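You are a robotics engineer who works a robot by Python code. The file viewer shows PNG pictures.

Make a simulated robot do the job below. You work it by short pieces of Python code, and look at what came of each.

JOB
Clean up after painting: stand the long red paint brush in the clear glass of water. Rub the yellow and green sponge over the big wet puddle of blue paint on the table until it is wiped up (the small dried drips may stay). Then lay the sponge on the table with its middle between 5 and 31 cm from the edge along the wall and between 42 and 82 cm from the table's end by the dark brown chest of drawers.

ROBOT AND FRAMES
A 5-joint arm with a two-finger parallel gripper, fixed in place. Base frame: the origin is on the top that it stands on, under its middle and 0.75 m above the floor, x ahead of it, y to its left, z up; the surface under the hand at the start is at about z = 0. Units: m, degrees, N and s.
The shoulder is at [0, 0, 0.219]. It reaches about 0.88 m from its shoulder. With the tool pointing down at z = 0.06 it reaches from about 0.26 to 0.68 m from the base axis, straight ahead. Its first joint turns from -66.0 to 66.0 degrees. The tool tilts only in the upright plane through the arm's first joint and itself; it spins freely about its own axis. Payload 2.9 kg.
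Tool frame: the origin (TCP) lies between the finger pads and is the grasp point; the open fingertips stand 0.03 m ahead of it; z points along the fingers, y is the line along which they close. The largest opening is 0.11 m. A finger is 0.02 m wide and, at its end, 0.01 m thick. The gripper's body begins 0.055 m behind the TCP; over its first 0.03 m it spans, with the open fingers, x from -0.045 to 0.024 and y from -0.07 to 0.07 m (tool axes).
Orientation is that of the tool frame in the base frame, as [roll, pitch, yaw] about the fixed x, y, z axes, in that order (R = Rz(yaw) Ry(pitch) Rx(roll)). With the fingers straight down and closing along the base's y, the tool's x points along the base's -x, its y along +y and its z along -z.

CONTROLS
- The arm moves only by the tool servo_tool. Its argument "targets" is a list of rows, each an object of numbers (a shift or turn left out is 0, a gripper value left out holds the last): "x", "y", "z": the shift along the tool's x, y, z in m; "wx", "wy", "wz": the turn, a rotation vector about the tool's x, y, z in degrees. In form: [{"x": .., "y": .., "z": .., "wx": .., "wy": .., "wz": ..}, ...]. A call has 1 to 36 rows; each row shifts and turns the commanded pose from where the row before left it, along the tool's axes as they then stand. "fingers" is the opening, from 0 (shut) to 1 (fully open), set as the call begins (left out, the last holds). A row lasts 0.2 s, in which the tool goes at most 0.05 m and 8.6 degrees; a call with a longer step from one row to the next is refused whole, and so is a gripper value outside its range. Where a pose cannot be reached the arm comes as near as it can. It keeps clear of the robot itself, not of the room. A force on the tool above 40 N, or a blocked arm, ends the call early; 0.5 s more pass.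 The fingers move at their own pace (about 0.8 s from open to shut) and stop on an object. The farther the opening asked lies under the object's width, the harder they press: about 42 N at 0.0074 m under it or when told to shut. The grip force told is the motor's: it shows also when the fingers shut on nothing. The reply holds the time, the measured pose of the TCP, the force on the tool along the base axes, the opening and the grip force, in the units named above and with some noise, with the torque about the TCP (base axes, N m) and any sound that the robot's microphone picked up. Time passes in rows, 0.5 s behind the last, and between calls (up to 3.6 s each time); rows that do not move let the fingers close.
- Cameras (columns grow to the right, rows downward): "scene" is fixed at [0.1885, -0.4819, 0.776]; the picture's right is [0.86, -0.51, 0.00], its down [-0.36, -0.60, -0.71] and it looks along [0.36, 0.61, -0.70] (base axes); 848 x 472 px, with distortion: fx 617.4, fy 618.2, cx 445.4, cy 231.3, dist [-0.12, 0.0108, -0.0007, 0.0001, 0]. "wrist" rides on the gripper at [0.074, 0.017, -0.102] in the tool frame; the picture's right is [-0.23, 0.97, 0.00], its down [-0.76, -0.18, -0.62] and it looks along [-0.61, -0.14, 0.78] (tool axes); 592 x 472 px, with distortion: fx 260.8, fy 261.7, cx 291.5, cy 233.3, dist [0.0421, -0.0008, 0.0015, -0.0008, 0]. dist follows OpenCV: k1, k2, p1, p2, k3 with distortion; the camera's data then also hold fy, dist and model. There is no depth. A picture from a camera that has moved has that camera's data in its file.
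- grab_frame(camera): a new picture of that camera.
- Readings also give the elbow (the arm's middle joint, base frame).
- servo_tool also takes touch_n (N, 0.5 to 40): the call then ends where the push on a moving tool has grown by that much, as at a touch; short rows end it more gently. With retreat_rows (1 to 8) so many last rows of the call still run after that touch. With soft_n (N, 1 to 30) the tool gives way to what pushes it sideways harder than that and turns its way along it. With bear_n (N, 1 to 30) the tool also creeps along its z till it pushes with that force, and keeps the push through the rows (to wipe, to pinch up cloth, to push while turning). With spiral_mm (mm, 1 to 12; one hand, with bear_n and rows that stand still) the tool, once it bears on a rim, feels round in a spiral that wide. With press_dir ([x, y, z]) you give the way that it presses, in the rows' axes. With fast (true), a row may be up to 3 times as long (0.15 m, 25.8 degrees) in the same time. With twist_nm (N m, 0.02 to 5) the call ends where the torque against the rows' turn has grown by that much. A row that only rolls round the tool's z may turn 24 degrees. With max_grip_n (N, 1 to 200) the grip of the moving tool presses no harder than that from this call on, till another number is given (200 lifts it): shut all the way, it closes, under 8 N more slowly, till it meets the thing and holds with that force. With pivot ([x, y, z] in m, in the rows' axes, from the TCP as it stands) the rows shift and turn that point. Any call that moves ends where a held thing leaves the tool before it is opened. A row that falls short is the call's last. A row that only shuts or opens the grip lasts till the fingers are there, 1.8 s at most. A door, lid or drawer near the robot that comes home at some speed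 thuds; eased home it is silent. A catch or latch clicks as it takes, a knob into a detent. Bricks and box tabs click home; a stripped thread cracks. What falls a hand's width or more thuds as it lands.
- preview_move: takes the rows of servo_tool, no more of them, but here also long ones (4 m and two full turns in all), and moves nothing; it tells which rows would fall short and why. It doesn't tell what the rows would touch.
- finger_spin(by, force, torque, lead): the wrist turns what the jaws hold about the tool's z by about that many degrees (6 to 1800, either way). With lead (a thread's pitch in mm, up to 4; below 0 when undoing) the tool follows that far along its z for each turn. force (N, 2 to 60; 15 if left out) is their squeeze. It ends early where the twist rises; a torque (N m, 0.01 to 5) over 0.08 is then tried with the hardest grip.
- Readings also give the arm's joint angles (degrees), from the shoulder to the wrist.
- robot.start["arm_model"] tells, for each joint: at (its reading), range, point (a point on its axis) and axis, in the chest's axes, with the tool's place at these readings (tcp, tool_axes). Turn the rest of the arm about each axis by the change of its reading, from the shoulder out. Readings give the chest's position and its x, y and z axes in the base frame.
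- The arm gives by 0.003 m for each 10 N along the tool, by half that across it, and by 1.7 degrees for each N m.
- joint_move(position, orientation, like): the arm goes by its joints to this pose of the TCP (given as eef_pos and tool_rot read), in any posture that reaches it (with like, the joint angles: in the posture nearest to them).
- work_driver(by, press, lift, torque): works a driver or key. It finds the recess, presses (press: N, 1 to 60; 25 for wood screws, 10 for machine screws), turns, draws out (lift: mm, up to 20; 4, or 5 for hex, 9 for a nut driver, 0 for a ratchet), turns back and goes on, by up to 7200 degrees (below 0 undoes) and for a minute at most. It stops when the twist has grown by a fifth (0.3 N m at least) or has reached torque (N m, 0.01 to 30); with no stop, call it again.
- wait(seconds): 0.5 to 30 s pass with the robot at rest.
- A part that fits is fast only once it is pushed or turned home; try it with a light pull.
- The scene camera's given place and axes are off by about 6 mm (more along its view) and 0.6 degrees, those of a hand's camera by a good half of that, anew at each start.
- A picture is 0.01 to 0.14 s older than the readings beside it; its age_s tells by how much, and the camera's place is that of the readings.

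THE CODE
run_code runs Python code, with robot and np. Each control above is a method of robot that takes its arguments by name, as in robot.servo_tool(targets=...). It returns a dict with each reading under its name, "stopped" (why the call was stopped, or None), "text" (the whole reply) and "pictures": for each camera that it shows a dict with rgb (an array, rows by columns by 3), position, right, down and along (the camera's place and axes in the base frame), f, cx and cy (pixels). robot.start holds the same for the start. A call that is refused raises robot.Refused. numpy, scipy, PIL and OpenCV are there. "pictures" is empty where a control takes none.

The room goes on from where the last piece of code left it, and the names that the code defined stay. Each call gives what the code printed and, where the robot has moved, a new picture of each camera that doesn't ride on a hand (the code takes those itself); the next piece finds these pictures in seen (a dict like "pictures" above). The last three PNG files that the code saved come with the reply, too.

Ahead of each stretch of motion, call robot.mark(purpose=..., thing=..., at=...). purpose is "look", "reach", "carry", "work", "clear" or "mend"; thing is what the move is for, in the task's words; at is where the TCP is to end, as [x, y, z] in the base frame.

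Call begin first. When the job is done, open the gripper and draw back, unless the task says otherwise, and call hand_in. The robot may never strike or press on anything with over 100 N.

Request:
begin()

```text
The code runs in /workdir/runs/start0.
t: 0.0
eef_pos: [0.3986, -0.0234, 0.3779]
tool_rot: [180.0, 0.0, 180.0]
force: [-0.5, 0.5, 0.1]
ft_torque: [-0.01, -0.02, -0.02]
gripper_width: 0.1097
finger_force: 0.1
joint angles: [3.4, 5.0, 0.0, 85.9, 0.0, 89.1, -3.4]
elbow: [0.0593, -0.0041, 0.5552]
chest position: [-0.0001, -0.0012, 0.2195]
chest axes: [[1.0, 0.0004, 0.0], [-0.0004, 1.0, 0.0], [0.0, 0.0, 1.0]]
at 0 s; pictures: scene
```

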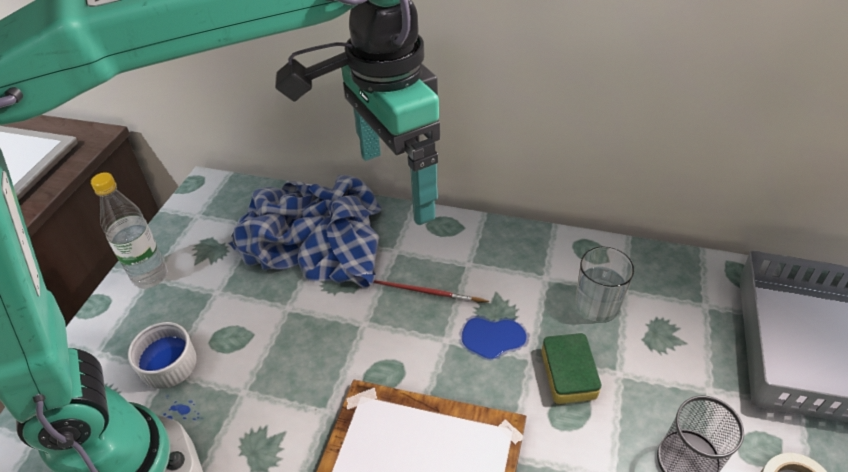

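```python
import cv2, json
from PIL import Image
print({k:(v if k not in ('pictures',) else None) for k,v in robot.start.items()})
s=robot.grab_frame(camera='scene'); w=robot.grab_frame(camera='wrist')
print(s['text']); 
S=s['pictures']['scene']; W=w['pictures']['wrist']
print({k:v for k,v in S.items() if k!='rgb'}); print({k:v for k,v in W.items() if k!='rgb'})
Image.fromarray(S['rgb']).resize((1696,944),Image.LANCZOS).save('s0.png')
Image.fromarray(W['rgb']).resize((1184,944),Image.LANCZOS).save('w0.png')
```

```text
{'stopped': None, 'text': 't: 0.0\neef_pos: [0.3986, -0.0234, 0.3779]\ntool_rot: [180.0, 0.0, 180.0]\nforce: [-0.5, 0.5, 0.1]\nft_torque: [-0.01, -0.02, -0.02]\ngripper_width: 0.1097\nfinger_force: 0.1\njoint angles: [3.4, 5.0, 0.0, 85.9, 0.0, 89.1, -3.4]\nelbow: [0.0593, -0.0041, 0.5552]\nchest position: [-0.0001, -0.0012, 0.2195]\nchest axes: [[1.0, 0.0004, 0.0], [-0.0004, 1.0, 0.0], [0.0, 0.0, 1.0]]', 't': 0.0, 'eef_pos': [0.3986, -0.0234, 0.3779], 'tool_rot': [180.0, 0.0, 180.0], 'force': [-0.5, 0.5, 0.1], 'ft_torque': [-0.01, -0.02, -0.02], 'gripper_width': 0.1097, 'finger_force': 0.1, 'joint angles': [3.4, 5.0, 0.0, 85.9, 0.0, 89.1, -3.4], 'elbow': [0.0593, -0.0041, 0.5552], 'chest position': [-0.0001, -0.0012, 0.2195], 'chest axes': [[1.0, 0.0004, 0.0], [-0.0004, 1.0, 0.0], [0.0, 0.0, 1.0]], 'pictures': None, 'arm_model': {'at': [3.35, 4.97, 0.0, 85.89, 0.0, 89.14, -3.37], 'range': [[-64.0, 64.0], [-84.0, 118.0], [0.0, 0.0], [2.0, 147.0], [0.0, 0.0], [-107.0, 124.0], [-172.0, 172.0]], 'point': [[0.0, 0.0, -0.119], [0.0, 0.0, 0.0], [0.0088, -0.0005, 0.1016], [0.0583, -0.0034, 0.3362], [0.1674, -0.0098, 0.3637], [0.3982, -0.0233, 0.3602], [0.3982, -0.0233, 0.2942]], 'axis': [[0.0, 0.0, -1.0], [0.0585, 0.9983, 0.0], [0.0, 0.0, 0.0], [0.0585, 0.9983, 0.0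], [0.0, 0.0, 0.0], [0.0585, 0.9983, 0.0], [0.0, 0.0, -1.0]], 'slides': [False, False, False, False, False, False, False], 'tcp': [0.3981, -0.0233, 0.1592], 'tool_axes': [[-1.0, -0.0004, 0.0], [-0.0004, 1.0, 0.0], [0.0, 0.0, -1.0]]}}
taken
{'position': array([ 0.1885, -0.4819,  0.776 ]), 'right': array([ 0.8598, -0.5106,  0.    ]), 'down': array([-0.3574, -0.6017, -0.7143]), 'along': array([ 0.3647,  0.6141, -0.6999]), 'f': 617.4, 'cx': 445.4, 'cy': 231.3, 'fy': 618.2, 'dist': array([-1.20e-01,  1.08e-02, -7.00e-04,  1.00e-04,  0.00e+00]), 'model': 'radial', 'age_s': 0.031}
{'position': array([ 0.3252, -0.0068,  0.4813]), 'right': array([ 2.264e-01,  9.740e-01, -8.000e-04]), 'down': array([ 0.7617, -0.1765,  0.6234]), 'along': array([ 0.6071, -0.1417, -0.7819]), 'f': 260.8, 'cx': 291.5, 'cy': 233.3, 'fy': 261.7, 'dist': array([ 0.0421, -0.0008,  0.0015, -0.0008,  0.    ]), 'model': 'radial', 'age_s': 0.021}
at 0 s; pictures: s0.png, w0.png
```

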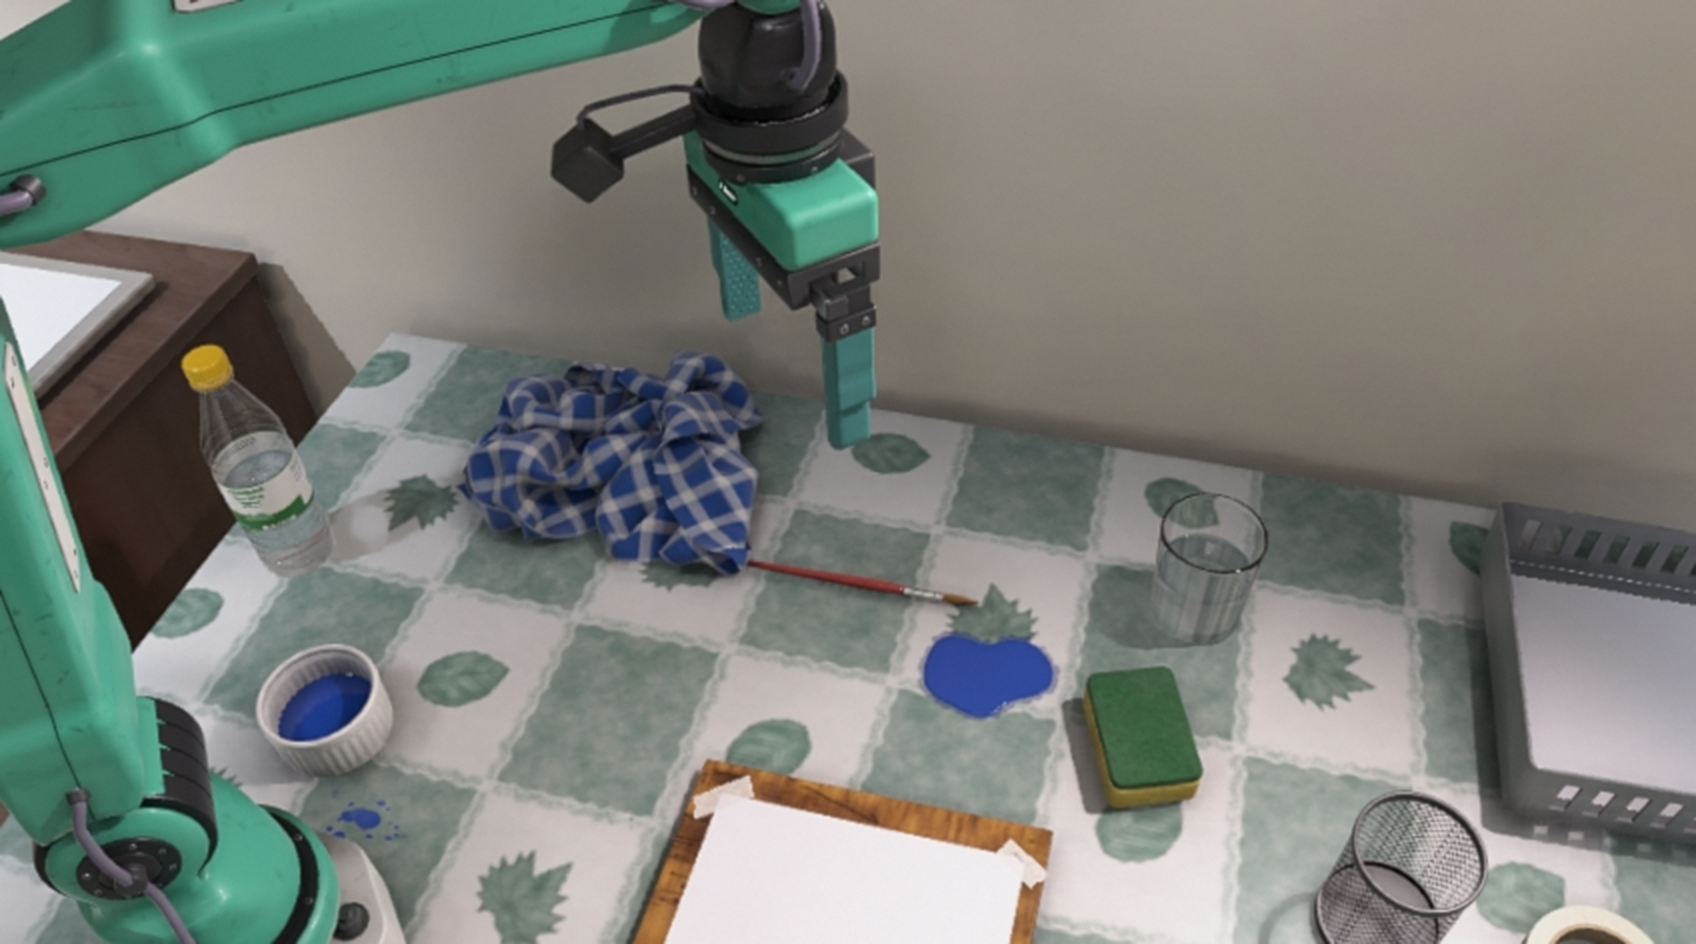

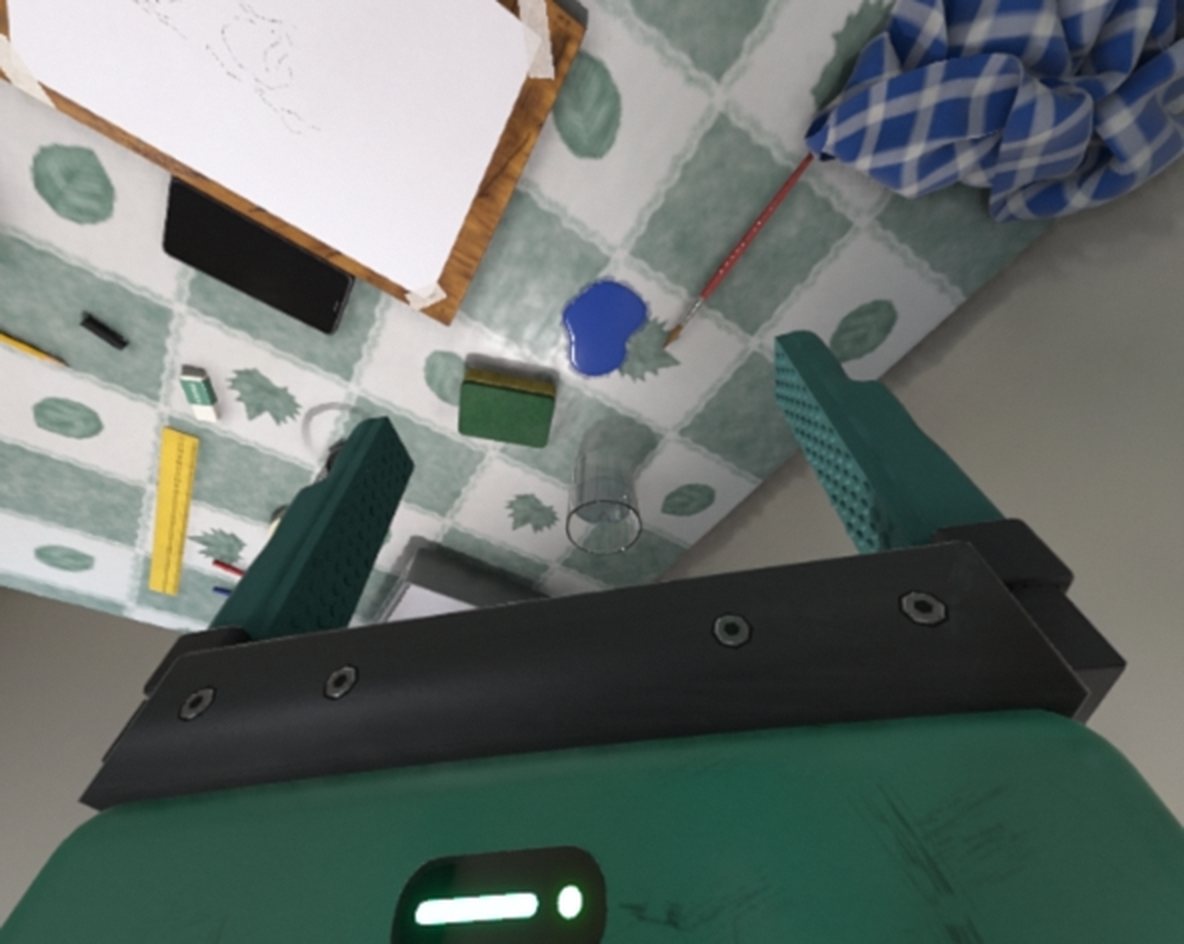

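```python
def K(c): return np.array([[c['f'],0,c['cx']],[0,c.get('fy',c['f']),c['cy']],[0,0,1.]])
def Rc(c): return np.array([c['right'],c['down'],c['along']])
def ray(c,u,v):
    p=cv2.undistortPoints(np.array([[[u,v]]],float),K(c),np.array(c['dist']))[0,0]
    d=Rc(c).T@np.array([p[0],p[1],1]); return d/np.linalg.norm(d)
def onz(c,u,v,z=0):
    d=ray(c,u,v); p=np.array(c['position']); return p+d*(z-p[2])/d[2]
def proj(c,P):
    P=np.atleast_2d(P).astype(float); q=(P-np.array(c['position']))@Rc(c).T
    uv,_=cv2.projectPoints(q,np.zeros(3),np.zeros(3),K(c),np.array(c['dist'])); return uv[:,0]
def tri(obs):
    A=np.zeros((3,3));b=np.zeros(3)
    for c,u,v in obs:
        d=ray(c,u,v);M=np.eye(3)-np.outer(d,d);A+=M;b+=M@np.array(c['position'])
    P=np.linalg.solve(A,b)
    return P,[np.linalg.norm(np.cross(P-np.array(c['position']),ray(c,u,v))) for c,u,v in obs]
def topdown(c,x0,x1,y0,y1,res=0.001,z=0,grid=0.05):
    xs=np.arange(x0,x1,res);ys=np.arange(y1,y0,-res)
    X,Y=np.meshgrid(xs,ys);P=np.stack([X.ravel(),Y.ravel(),np.full(X.size,z)],1)
    q=(P-np.array(c['position']))@Rc(c).T
    a=q[:,0]/q[:,2];b=q[:,1]/q[:,2];r2=a*a+b*b;k1,k2,p1,p2,k3=c['dist']
    f=1+k1*r2+k2*r2*r2
    u=(a*f+2*p1*a*b+p2*(r2+2*a*a))*c['f']+c['cx'];v=(b*f+p1*(r2+2*b*b)+2*p2*a*b)*c['fy']+c['cy']
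    bad=(q[:,2]<=0)|(r2>3);u[bad]=-9;v[bad]=-9
    im=cv2.remap(c['rgb'],u.reshape(X.shape).astype('f4'),v.reshape(X.shape).astype('f4'),cv2.INTER_CUBIC)
    im=im.copy()
    if grid:
        for x in np.arange(np.ceil(x0/grid)*grid,x1,grid):
            i=int(round((x-x0)/res));cv2.line(im,(i,0),(i,12),(255,255,0),1);cv2.putText(im,'%.2f'%x,(i+2,22),0,0.35,(255,255,0),1)
            for y in np.arange(np.ceil(y0/grid)*grid,y1,grid):
                j=int(round((y1-y)/res));cv2.drawMarker(im,(i,j),(255,0,255),0,5,1)
        for y in np.arange(np.ceil(y0/grid)*grid,y1,grid):
            j=int(round((y1-y)/res));cv2.putText(im,'%.2f'%y,(2,j+3),0,0.35,(255,255,0),1)
    return im
def crop(c,u0,v0,u1,v1,k,name):
    Image.fromarray(c['rgb'][v0:v1,u0:u1]).resize(((u1-u0)*k,(v1-v0)*k),Image.BICUBIC).save(name)
def avg(cam,n=6):
    fr=[robot.grab_frame(camera=cam)['pictures'][cam] for _ in range(n)]
    c=dict(fr[-1]);c['rgb']=np.mean([f['rgb'].astype(float) for f in fr],0).round().astype('u1')
    for k in ['position','right','down','along']: c[k]=np.mean([f[k] for f in fr],0)
    return c
S0=avg('scene');W0=avg('wrist')
Image.fromarray(topdown(S0,-0.1,1.1,-0.55,0.65)).save('ts.png')
Image.fromarray(topdown(W0,-0.1,1.1,-0.55,0.65)).save('tw.png')
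crop(S0,330,220,660,420,5,'c.png')
```

```text
at 0 s; pictures: ts.png, tw.png, c.png
```

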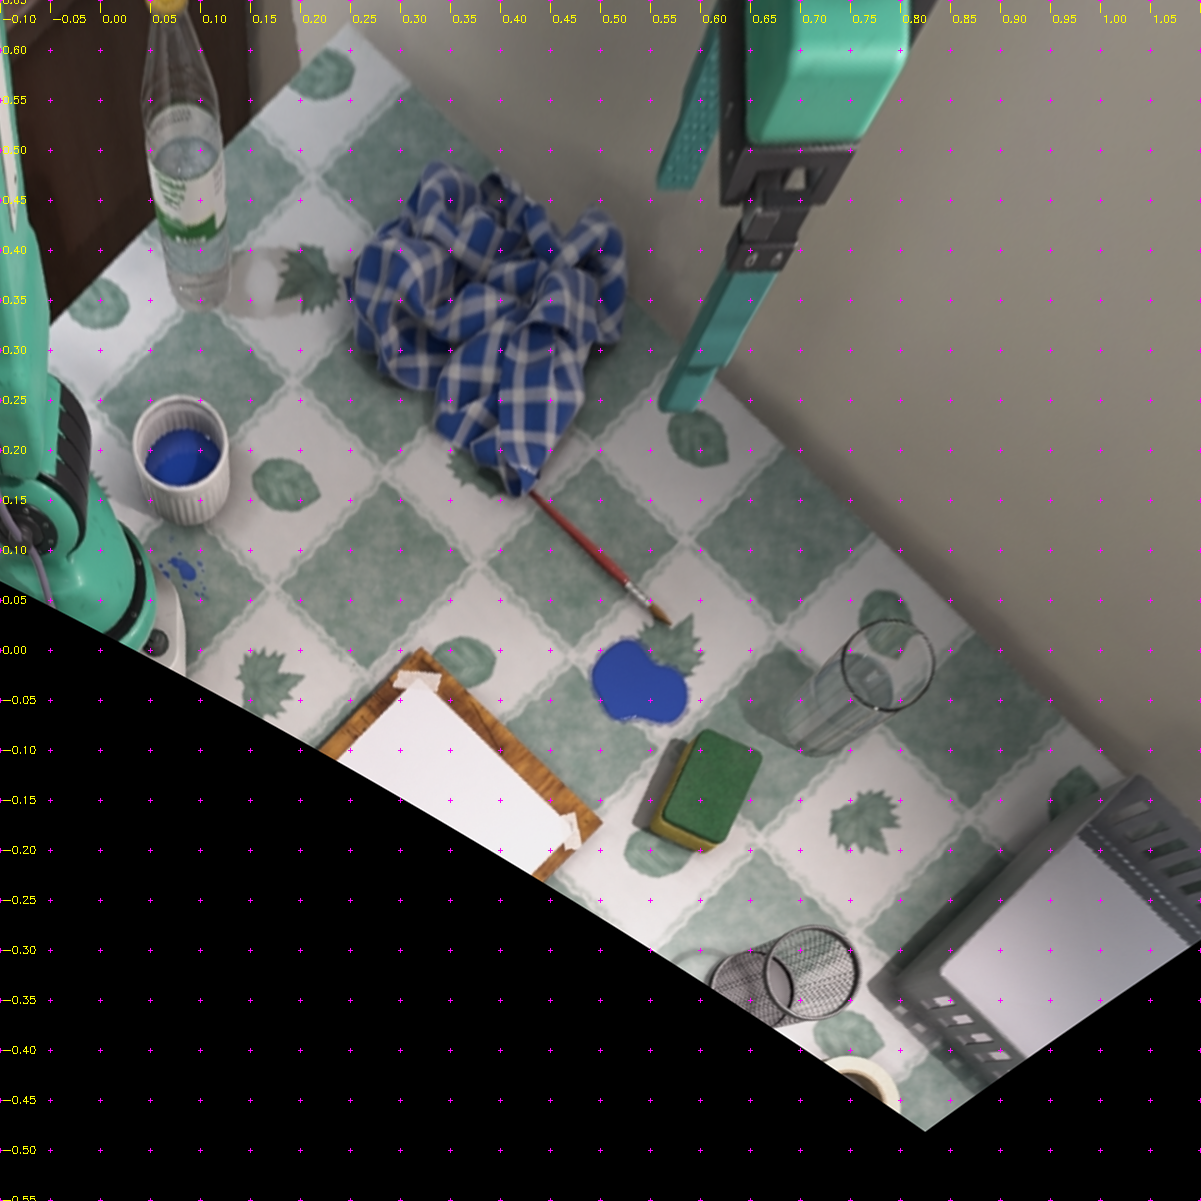

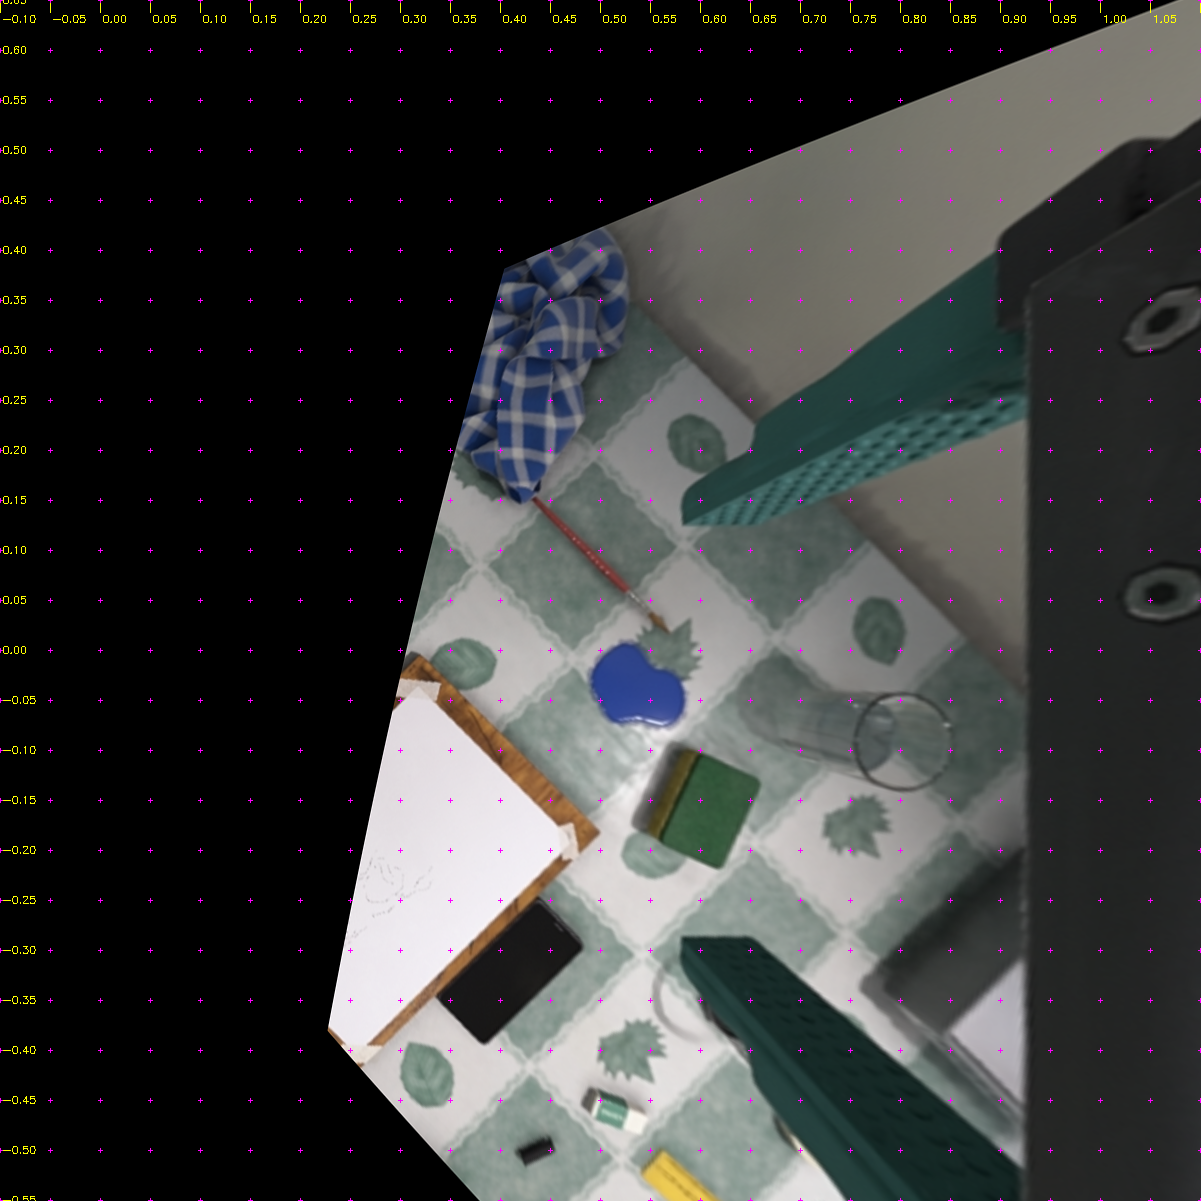

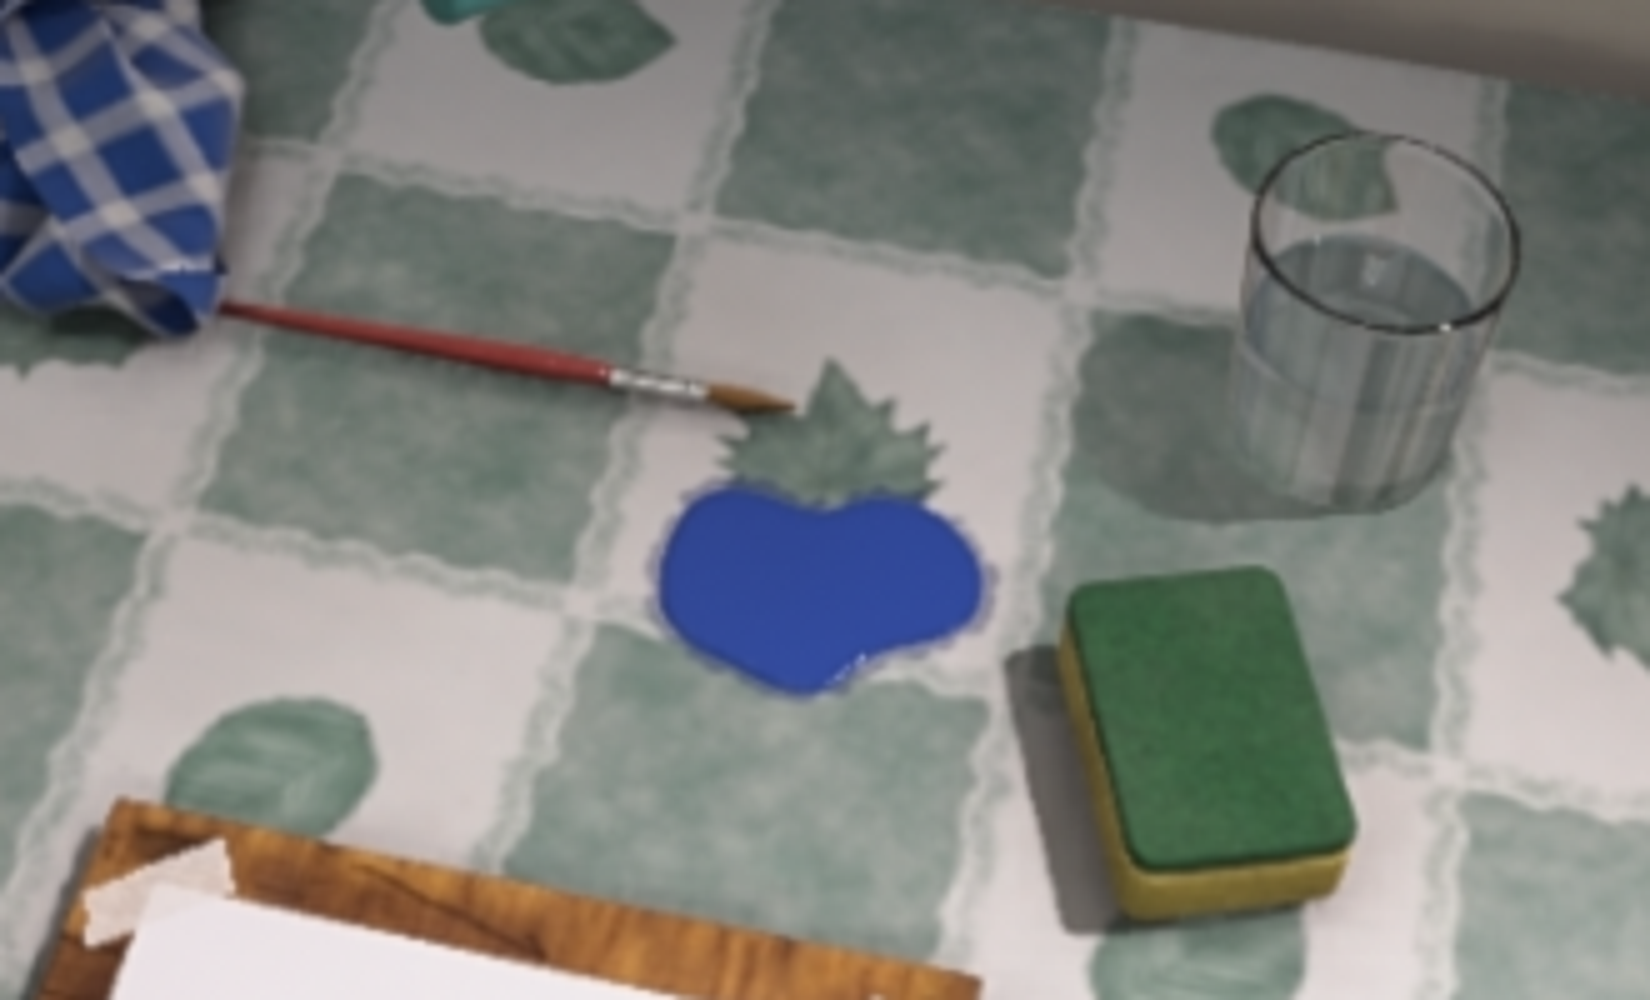

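```python
def cropg(c,u0,v0,u1,v1,k,name=None,step=10):
    im=np.array(Image.fromarray(c['rgb'][v0:v1,u0:u1]).resize(((u1-u0)*k,(v1-v0)*k),Image.BICUBIC))
    for u in range((u0//step+1)*step,u1,step):
        i=int((u-u0+0.5)*k);cv2.line(im,(i,0),(i,8),(255,255,0),1);cv2.putText(im,str(u),(i-12,20),0,0.4,(255,255,0),1)
    for v in range((v0//step+1)*step,v1,step):
        j=int((v-v0+0.5)*k);cv2.line(im,(0,j),(8,j),(255,255,0),1);cv2.putText(im,str(v),(10,j+4),0,0.4,(255,255,0),1)
    if name: Image.fromarray(im).save(name)
    return im
a=cropg(S0,340,250,420,310,10);b=cropg(W0,365,50,445,110,10)
Image.fromarray(np.hstack([a,b])).save('a.png')
a=cropg(S0,565,235,645,330,10);b=cropg(W0,262,195,342,290,10)
Image.fromarray(np.hstack([a,b])).save('b.png')
a=cropg(S0,530,322,610,417,10);b=cropg(W0,215,150,295,245,10)
Image.fromarray(np.hstack([a,b])).save('c.png')
```

```text
at 0 s; pictures: a.png, b.png, c.png
```

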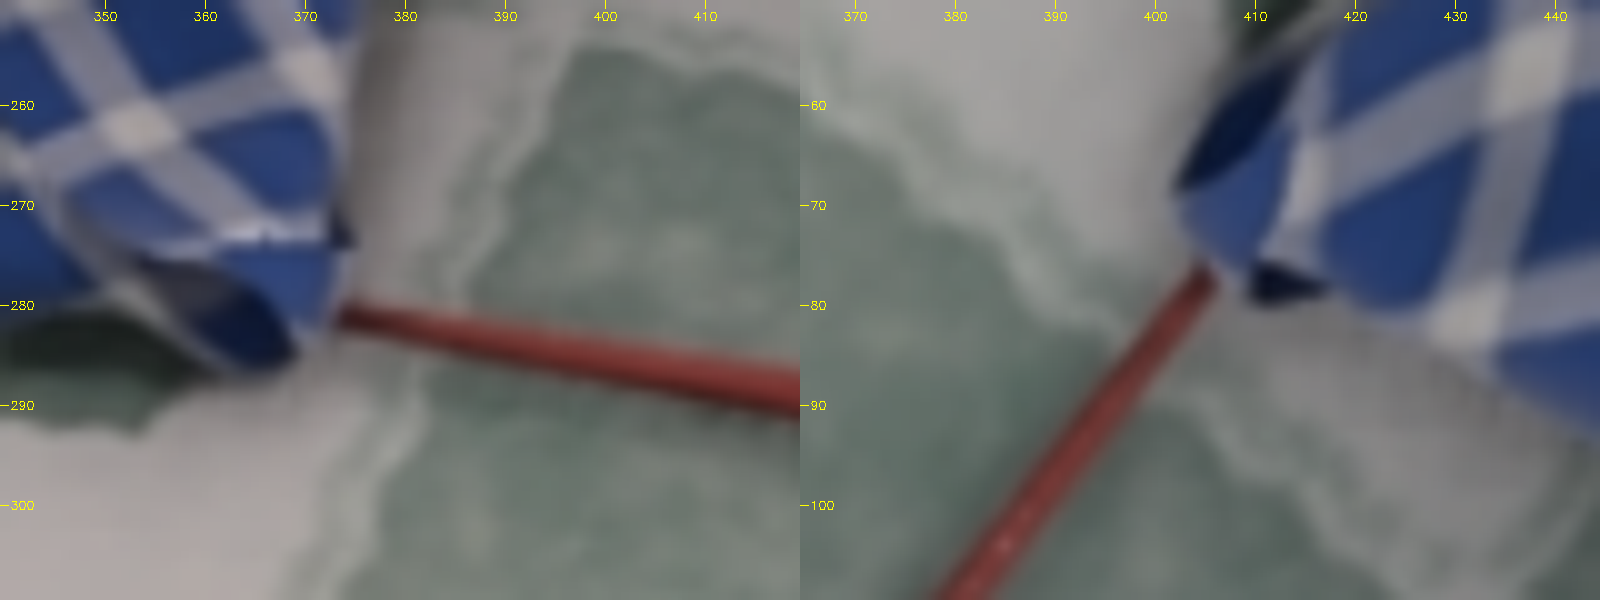

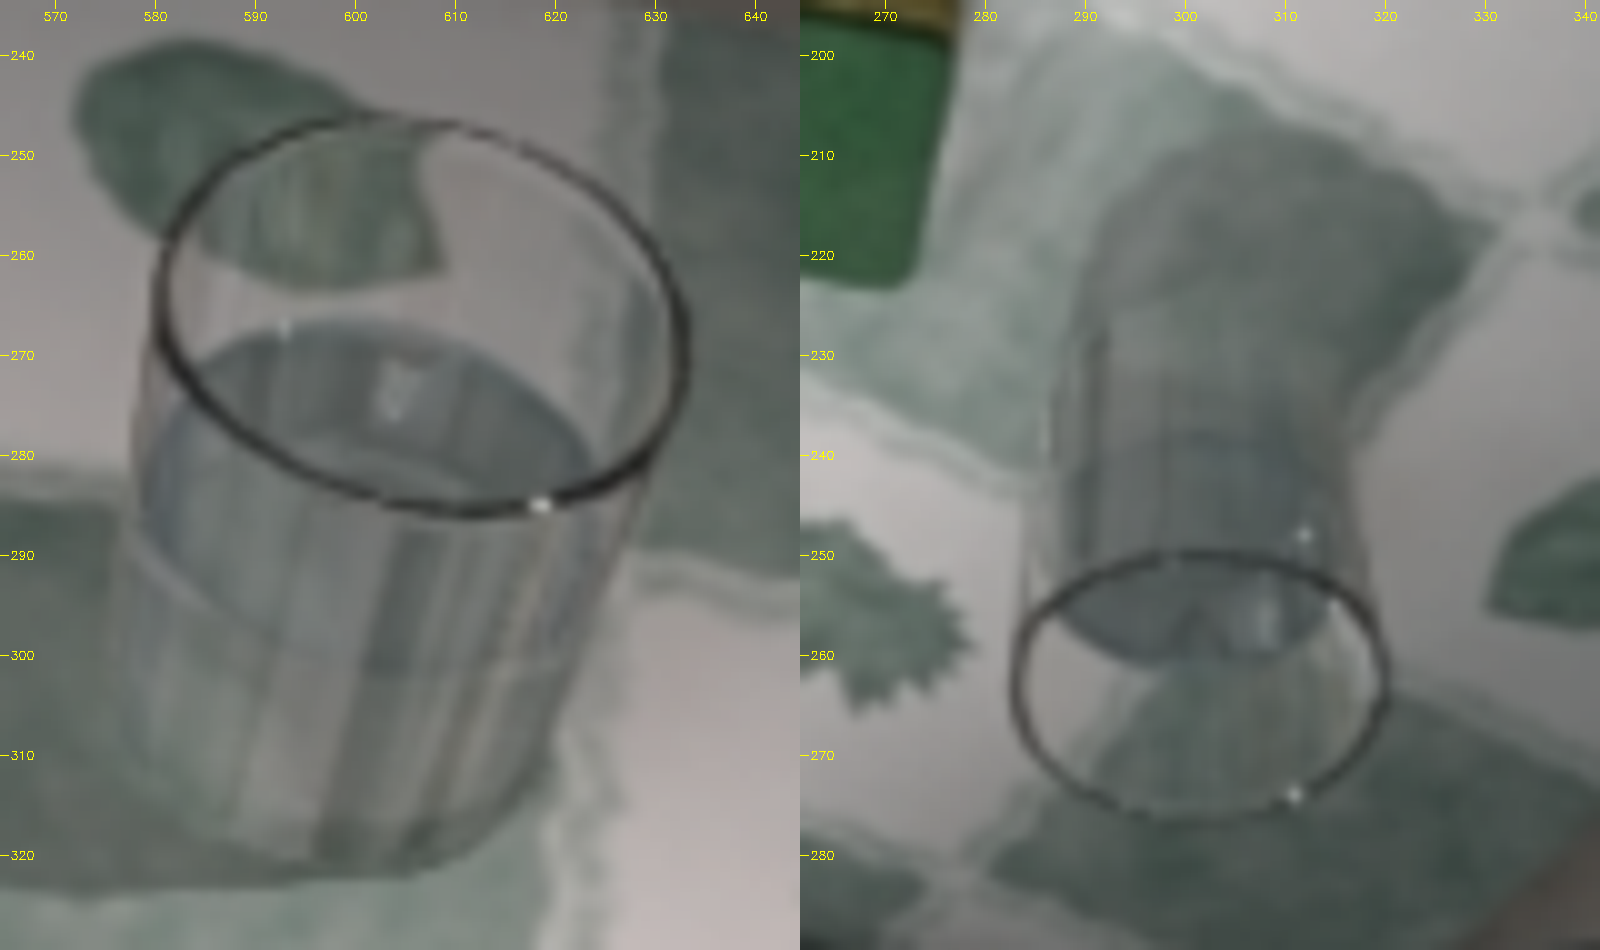

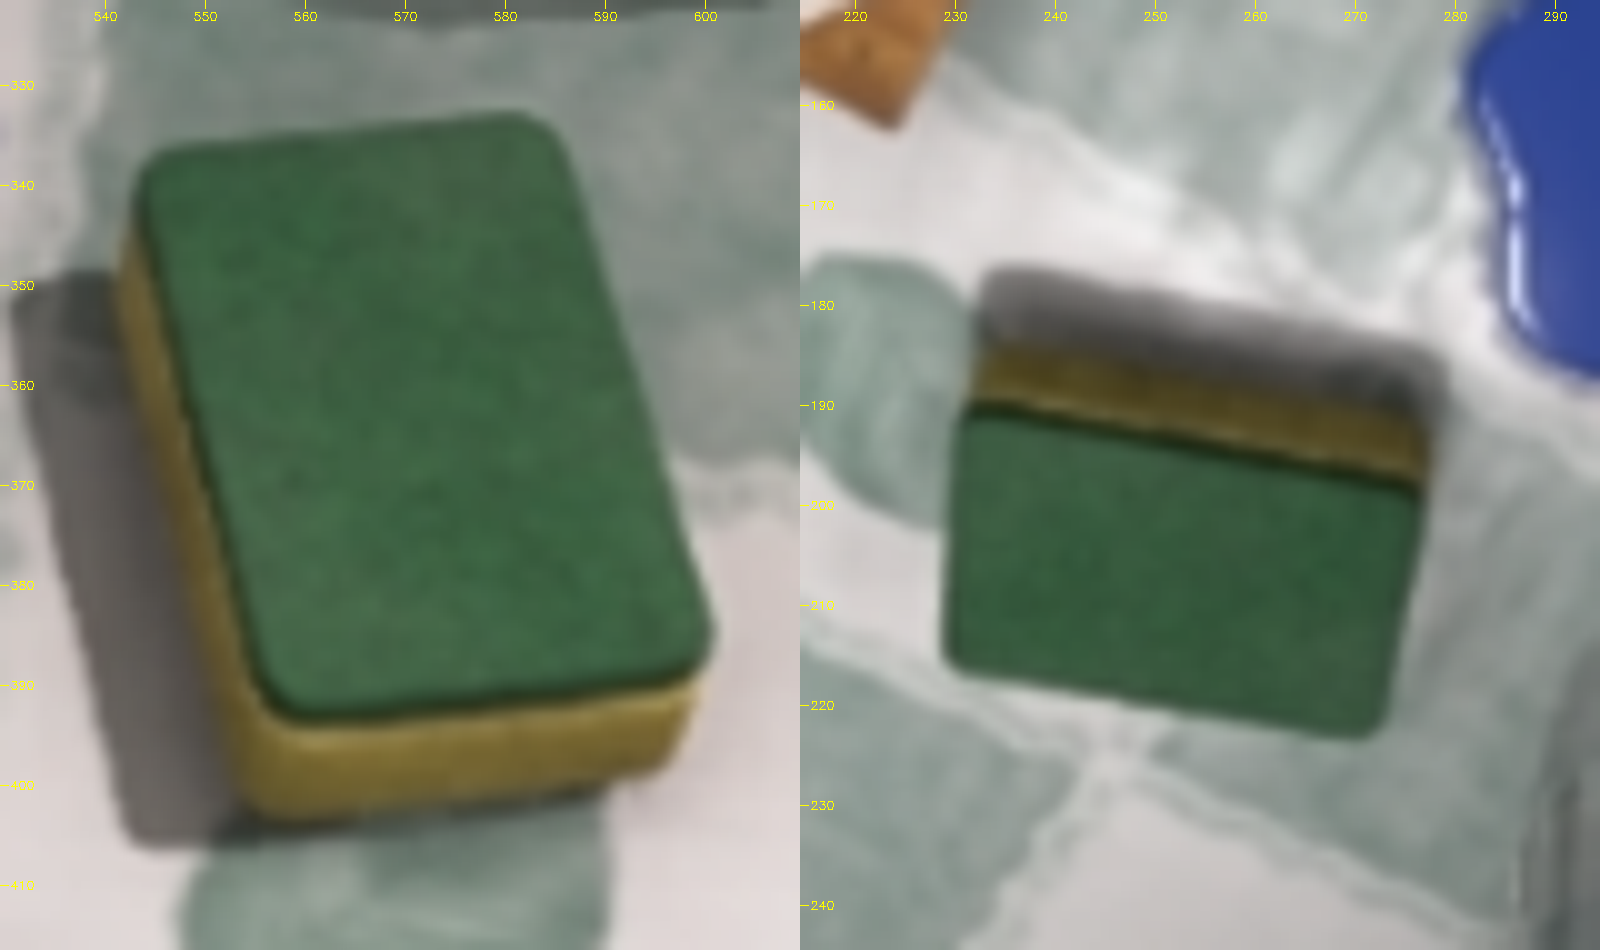

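```python
from scipy.optimize import least_squares
from scipy.spatial.transform import Rotation as Rot
np.set_printoptions(precision=4,suppress=True)
def match(c1,c2,pts,half=0.03,srch=0.015,res=0.0005):
    out=[]
    for x,y in pts:
        a=topdown(c1,x-half,x+half,y-half,y+half,res,grid=0);b=topdown(c2,x-half-srch,x+half+srch,y-half-srch,y+half+srch,res,grid=0)
        if (a.sum(2)==0).any() or (b.sum(2)==0).any(): continue
        def hp(i):
            g=np.log(i[...,0].astype('f4')+10);return cv2.GaussianBlur(g,(0,0),2)-cv2.GaussianBlur(g,(0,0),14)
        r=cv2.matchTemplate(hp(b),hp(a),cv2.TM_CCOEFF_NORMED);_,m,_,l=cv2.minMaxLoc(r)
        dx=l[0]*res-srch;dy=-(l[1]*res-srch)
        if m>0.75: out.append((proj(c1,[x,y,0])[0],proj(c2,[x+dx,y+dy,0])[0],(x,y,dx,dy,m)))
    return out
feat=[(0.38,0.085),(0.47,-0.01),(0.585,0.09),(0.68,0.01),(0.59,0.215),(0.765,-0.175),(0.68,-0.20),(0.37,0.01),(0.6,0.03),(0.52,0.2),(0.54,-0.23),(0.75,-0.25),(0.73,0.07),(0.44,-0.04)]
M0=match(S0,W0,feat)
for m in M0: print(np.array(m[2]))
def adj(c,p):
    c=dict(c);R=Rc(c);R2=Rot.from_rotvec(p[3:6]).as_matrix()@R
    c['position']=np.array(c['position'])+R.T@p[:3];c['right'],c['down'],c['along']=R2;return c
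sg=np.r_[.004,.004,.007,np.radians([.45]*3),.0022,.0022,.004,np.radians([.25]*3)]
def res(p):
    s=adj(S0,p[:6]);w=adj(W0,p[6:]);r=[p/sg]
    for a,b,_ in M0: r.append((onz(s,*a)-onz(w,*b))[:2]/0.0006)
    return np.concatenate(r)
sol=least_squares(res,np.zeros(12),x_scale=sg,loss='soft_l1');PC=sol.x;print(PC/sg,sol.fun[12:])
Sa=adj(S0,PC[:6]);Wa=adj(W0,PC[6:])
def px(u0,v0,k,pts,off=0): return [((x-off)/k+u0-.5,y/k+v0-.5) for x,y in pts]
rs=px(565,235,10,[(160,300),(180,220),(240,155),(370,116),(480,133),(600,195),(665,280),(683,360),(645,455),(560,502),(470,514),(350,492),(250,441),(185,375)])
rw=px(262,195,10,[(1016,685),(1040,618),(1110,572),(1200,555),(1300,574),(1365,625),(1385,690),(1360,755),(1290,800),(1200,821),(1100,803),(1040,755)],800)
def rr(p,s,w):
    return [np.linalg.norm(onz(s,*q,p[2])[:2]-p[:2])-p[3] for q in rs]+[np.linalg.norm(onz(w,*q,p[2])[:2]-p[:2])-p[3] for q in rw]
for s_,w_ in [(S0,W0),(Sa,Wa)]:
    g=least_squares(rr,[.71,-.07,.09,.04],args=(s_,w_));print('rim',g.x,np.abs(g.fun).max())
G=g.x
print('base edge',[np.linalg.norm(onz(Sa,*q)[:2]-G[:2]) for q in px(565,235,10,[(400,878),(480,850),(540,790),(300,875)])])
for z in (0.025,0.028,0.031,0.034):
    a=np.array([onz(Sa,*q,z) for q in px(530,322,10,[(128,155),(552,104),(728,668),(272,718)])])
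    b=np.array([onz(Wa,*q,z) for q in px(215,150,10,[(1425,498),(1380,748),(938,672),(958,412)],800)])
    print(z,a.mean(0),b.mean(0),[round(np.linalg.norm(a[i]-a[i-1]),4) for i in range(4)],[round(np.linalg.norm(b[i]-b[i-1]),4) for i in range(4)],np.degrees(np.arctan2(*(a[0]+a[1]-a[2]-a[3])[1::-1])),np.degrees(np.arctan2(*(b[0]+b[1]-b[2]-b[3])[1::-1])))
for q in px(330,220,5,[(795,407),(707,393),(610,376),(222,310)]): print('brush',onz(Sa,*q,0.004))
print(onz(Wa,405,77,0.004))
for q in [(196,166.5),(300,180),(486,211.5),(630,234),(745,254),(150,220),(68,322)]: print('edge',onz(Sa,*q))
```

```text
[ 0.47   -0.01   -0.0005 -0.003   0.9481]
[ 0.585   0.09   -0.0015 -0.005   0.9436]
[ 0.68    0.01   -0.004  -0.0055  0.9454]
[ 0.765  -0.175  -0.008  -0.004   0.9175]
[ 0.68   -0.2    -0.0045 -0.0035  0.773 ]
[ 0.37    0.01    0.001  -0.0015  0.9514]
[ 0.6     0.03   -0.002  -0.0045  0.9603]
[ 0.52    0.2     0.0005 -0.0045  0.9326]
[ 0.54   -0.23   -0.003  -0.0015  0.9286]
[ 0.73   0.07  -0.005 -0.007  0.852]
[ 0.44   -0.04   -0.0005 -0.0025  0.9516]
[ 1.181   0.0087  0.385   0.2464  0.2482 -1.5586  0.0534 -0.2981 -0.7186
  0.7738 -0.1341 -0.362 ] [ 0.0744  0.3988  0.0218 -0.0238  0.0813 -0.0017  1.0018 -0.2648 -1.8453
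  0.648  -0.303  -0.2452 -0.3548 -0.3228 -0.1997 -0.5842 -0.2008 -0.2927
  0.6899  0.3205  0.3549  0.4805]
rim [ 0.7101 -0.0737  0.097   0.0392] 0.00454861938509709
rim [ 0.7136 -0.0755  0.0924  0.0395] 0.0010072469654592783
base edge [np.float64(0.03648245842167935), np.float64(0.03666506013209477), np.float64(0.03713569630134703), np.float64(0.03627162282219747)]
0.025 [ 0.5966 -0.1497  0.025 ] [ 0.5975 -0.154   0.025 ] [np.float64(0.0956), np.float64(0.0651), np.float64(0.0973), np.float64(0.065)] [np.float64(0.094), np.float64(0.0645), np.float64(0.0956), np.float64(0.0642)] 64.7928315476593 64.7212845818107
0.028 [ 0.595  -0.1511  0.028 ] [ 0.5957 -0.1531  0.028 ] [np.float64(0.0953), np.float64(0.0648), np.float64(0.0969), np.float64(0.0647)] [np.float64(0.0934), np.float64(0.0641), np.float64(0.095), np.float64(0.0638)] 64.79283154765933 64.72128458181068
0.031 [ 0.5934 -0.1524  0.031 ] [ 0.5939 -0.1521  0.031 ] [np.float64(0.0949), np.float64(0.0645), np.float64(0.0965), np.float64(0.0644)] [np.float64(0.0928), np.float64(0.0637), np.float64(0.0943), np.float64(0.0634)] 64.79283154765928 64.72128458181072
0.034 [ 0.5918 -0.1537  0.034 ] [ 0.5921 -0.1511  0.034 ] [np.float64(0.0945), np.float64(0.0643), np.float64(0.0962), np.float64(0.0642)] [np.float64(0.0922), np.float64(0.0633), np.float64(0.0937), np.float64(0.063)] 64.79283154765932 64.72128458181074
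brush [0.5682 0.0197 0.004 ]
brush [0.5473 0.0394 0.004 ]
brush [0.5245 0.0617 0.004 ]
brush [0.4301 0.1525 0.004 ]
[0.4322 0.152  0.004 ]
edge [0.2538 0.6284 0.    ]
edge [0.4236 0.4695 0.    ]
edge [0.6842 0.2002 0.    ]
edge [0.8712 0.0152 0.    ]
edge [ 1.0129 -0.1313  0.    ]
edge [0.1341 0.5142 0.    ]
edge [-0.0431  0.3387  0.    ]
at 0 s; pictures: none, as the robot has not moved
```

```python
from scipy.interpolate import PchipInterpolator
R0=np.diag([-1.,1,-1])
def Rz(a): return Rot.from_euler('z',a,degrees=True).as_matrix()
def Ry(a): return Rot.from_euler('y',a,degrees=True).as_matrix()
def az(p): return np.degrees(np.arctan2(p[1],p[0]))
def RofS(s): return Rz(az(s))@Ry(-s[3])@R0@Rz(s[4])   # s = x,y,z,tilt,spin
def down(p,head): return np.r_[p,0,az(p)-head]       # head: azimuth of tool -x
last=robot.start
def meas(r=None):
    r=r or last; return np.array(r['eef_pos']),Rot.from_euler('xyz',r['tool_rot'],degrees=True).as_matrix()
def state(r=None):
    p,R=meas(r);Q=Rz(-az(p))@R;th=np.degrees(np.arctan2(Q[0,2],-Q[2,2]));Z=(Ry(-th)@R0).T@Q
    return np.r_[p,th,np.degrees(np.arctan2(Z[1,0],Z[0,0]))]
cmd=state()
def path(ws,v=0.04,w=7.5,start=None,ramp=2.5):
    ws=np.array([cmd if start is None else start]+list(ws),float)
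    def d(a,b): return max(np.linalg.norm(a[:3]-b[:3])/v,np.degrees(Rot.from_matrix(RofS(a).T@RofS(b)).magnitude())/w,1e-6)
    t=np.r_[0,np.cumsum([d(a,b) for a,b in zip(ws,ws[1:])])]
    f=PchipInterpolator(t,ws);tt=np.linspace(0,t[-1],300);P=f(tt)
    L=np.r_[0,np.cumsum([d(a,b) for a,b in zip(P,P[1:])])]
    n=1
    while True:
        i=np.arange(n)+.5;sp=np.minimum(1,np.minimum(i,n-i)/ramp+0.1)
        if sp.sum()>=L[-1]: break
        n+=1
    return f(np.interp(np.cumsum(sp)/sp.sum()*L[-1],L,tt))
def rows(ss,start=None):
    s=cmd if start is None else start;p,R=s[:3],RofS(s);out=[]
    for s in ss:
        R2=RofS(s);d=R.T@(s[:3]-p);w=np.degrees(Rot.from_matrix(R.T@R2).as_rotvec())
        out.append(dict(zip(['x','y','z','wx','wy','wz'],map(float,np.r_[d,w]))));p,R=s[:3],R2
    return out
def run(ss,**kw):
    global last,cmd
    last=robot.servo_tool(targets=rows(ss),**kw);print(last['text'])
    cmd=state() if (last['stopped'] or 'bear_n' in kw) else np.array(ss[-1])
    print('stopped',last['stopped'],'state',state(),'aim',np.array(ss[-1]));return last
tip=np.array([0.5682,0.0197]);hd=np.array([0.431,0.152]);ub=(hd-tip)/np.linalg.norm(hd-tip);head=az(-ub)
gp=tip+0.14*ub;print(gp,head)
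pre=down(np.r_[gp,0.085],head)
ss=path([pre]);print(len(ss));print(robot.preview_move(targets=rows(ss))['text'])
print(robot.preview_move(targets=rows([pre,down(np.r_[gp,0.031],head),np.r_[0.6,0.02,0.22,30,120],np.r_[0.76,-0.06,0.25,61,168],np.r_[0.735,-0.06,0.145,61,168]]))['text'])
print(RofS(np.r_[0.735,-0.06,0.145,61,168]))
```

```text
[0.4674 0.1169] -43.95837332399002
11
every row is in reach
would fall short: row 3, 4 (row 3: the arm can't take that pose from this posture; short by 0.175 m and 58.0 degrees; another posture of the arm reaches the last pose)
[[ 0.4896  0.0209  0.8717]
 [ 0.1686 -0.9831 -0.0712]
 [ 0.8555  0.1818 -0.4848]]
at 0 s; pictures: scene
```

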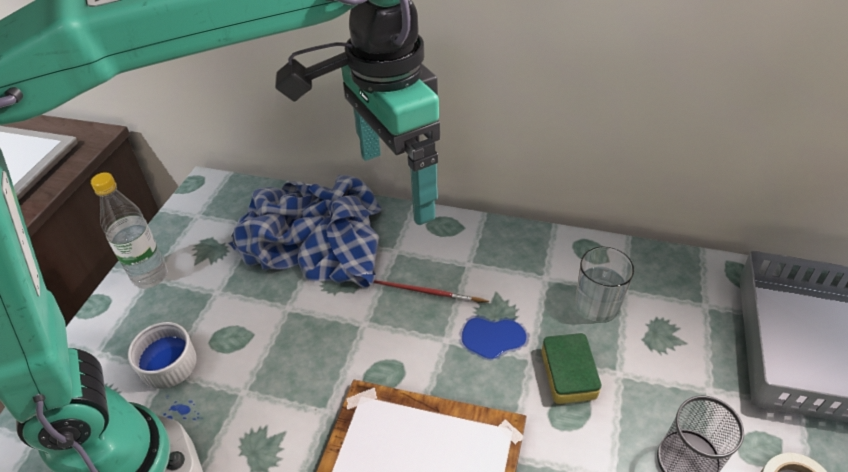

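```python
g0=down(np.r_[gp,0.031],head)
s2=path([down(np.r_[gp-0.03*ub,0.06],head),np.r_[0.58,0.03,0.2,25,105],np.r_[0.76,-0.06,0.25,61,168],np.r_[0.735,-0.06,0.145,61,168]],start=g0)
print(len(s2))
print(robot.preview_move(targets=rows([pre,g0]+list(s2)))['text'])
```

```text
25
every row is in reach
at 0 s; pictures: scene
```

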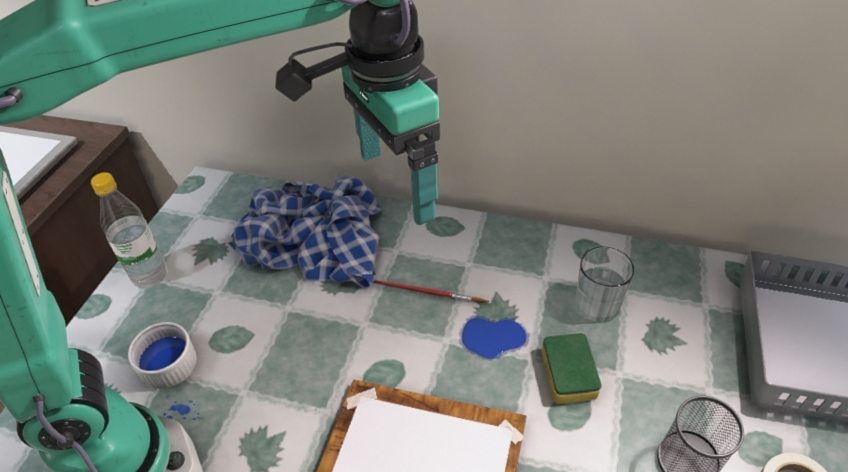

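```python
robot.mark(purpose='reach',thing='long red paint brush',at=[float(gp[0]),float(gp[1]),0.031])
run(path([pre]),fingers=0.35)
W1=avg('wrist');S1=avg('scene')
Image.fromarray(W1['rgb']).resize((1184,944),Image.LANCZOS).save('w.png')
Image.fromarray(np.hstack([topdown(adj(W1,PC[6:]),0.33,0.63,-0.05,0.25,0.0004),topdown(Sa,0.33,0.63,-0.05,0.25,0.0004)])).save('t.png')
```

```text
t: 2.7
eef_pos: [0.4674, 0.1175, 0.088]
tool_rot: [-179.7, -0.2, 136.2]
force: [-0.8, 0.9, 0.1]
ft_torque: [0.0, 0.0, -0.01]
gripper_width: 0.0382
finger_force: 0.0
joint angles: [-14.0, 32.6, 0.0, 98.6, 0.0, 49.2, 57.8]
elbow: [0.2023, 0.0496, 0.49]
joints allow a turn about the tool's z of: [110.0, -230.0]
chest position: [-0.0001, -0.0012, 0.2195]
chest axes: [[1.0, 0.0, 0.0], [0.0, 1.0, 0.0], [0.0, 0.0, 1.0]]
stopped None state [ 0.4674  0.1175  0.088  -0.3604 57.9107] aim [ 0.4674  0.1169  0.085   0.     57.9973]
at 3 s; pictures: scene, w.png, t.png
```

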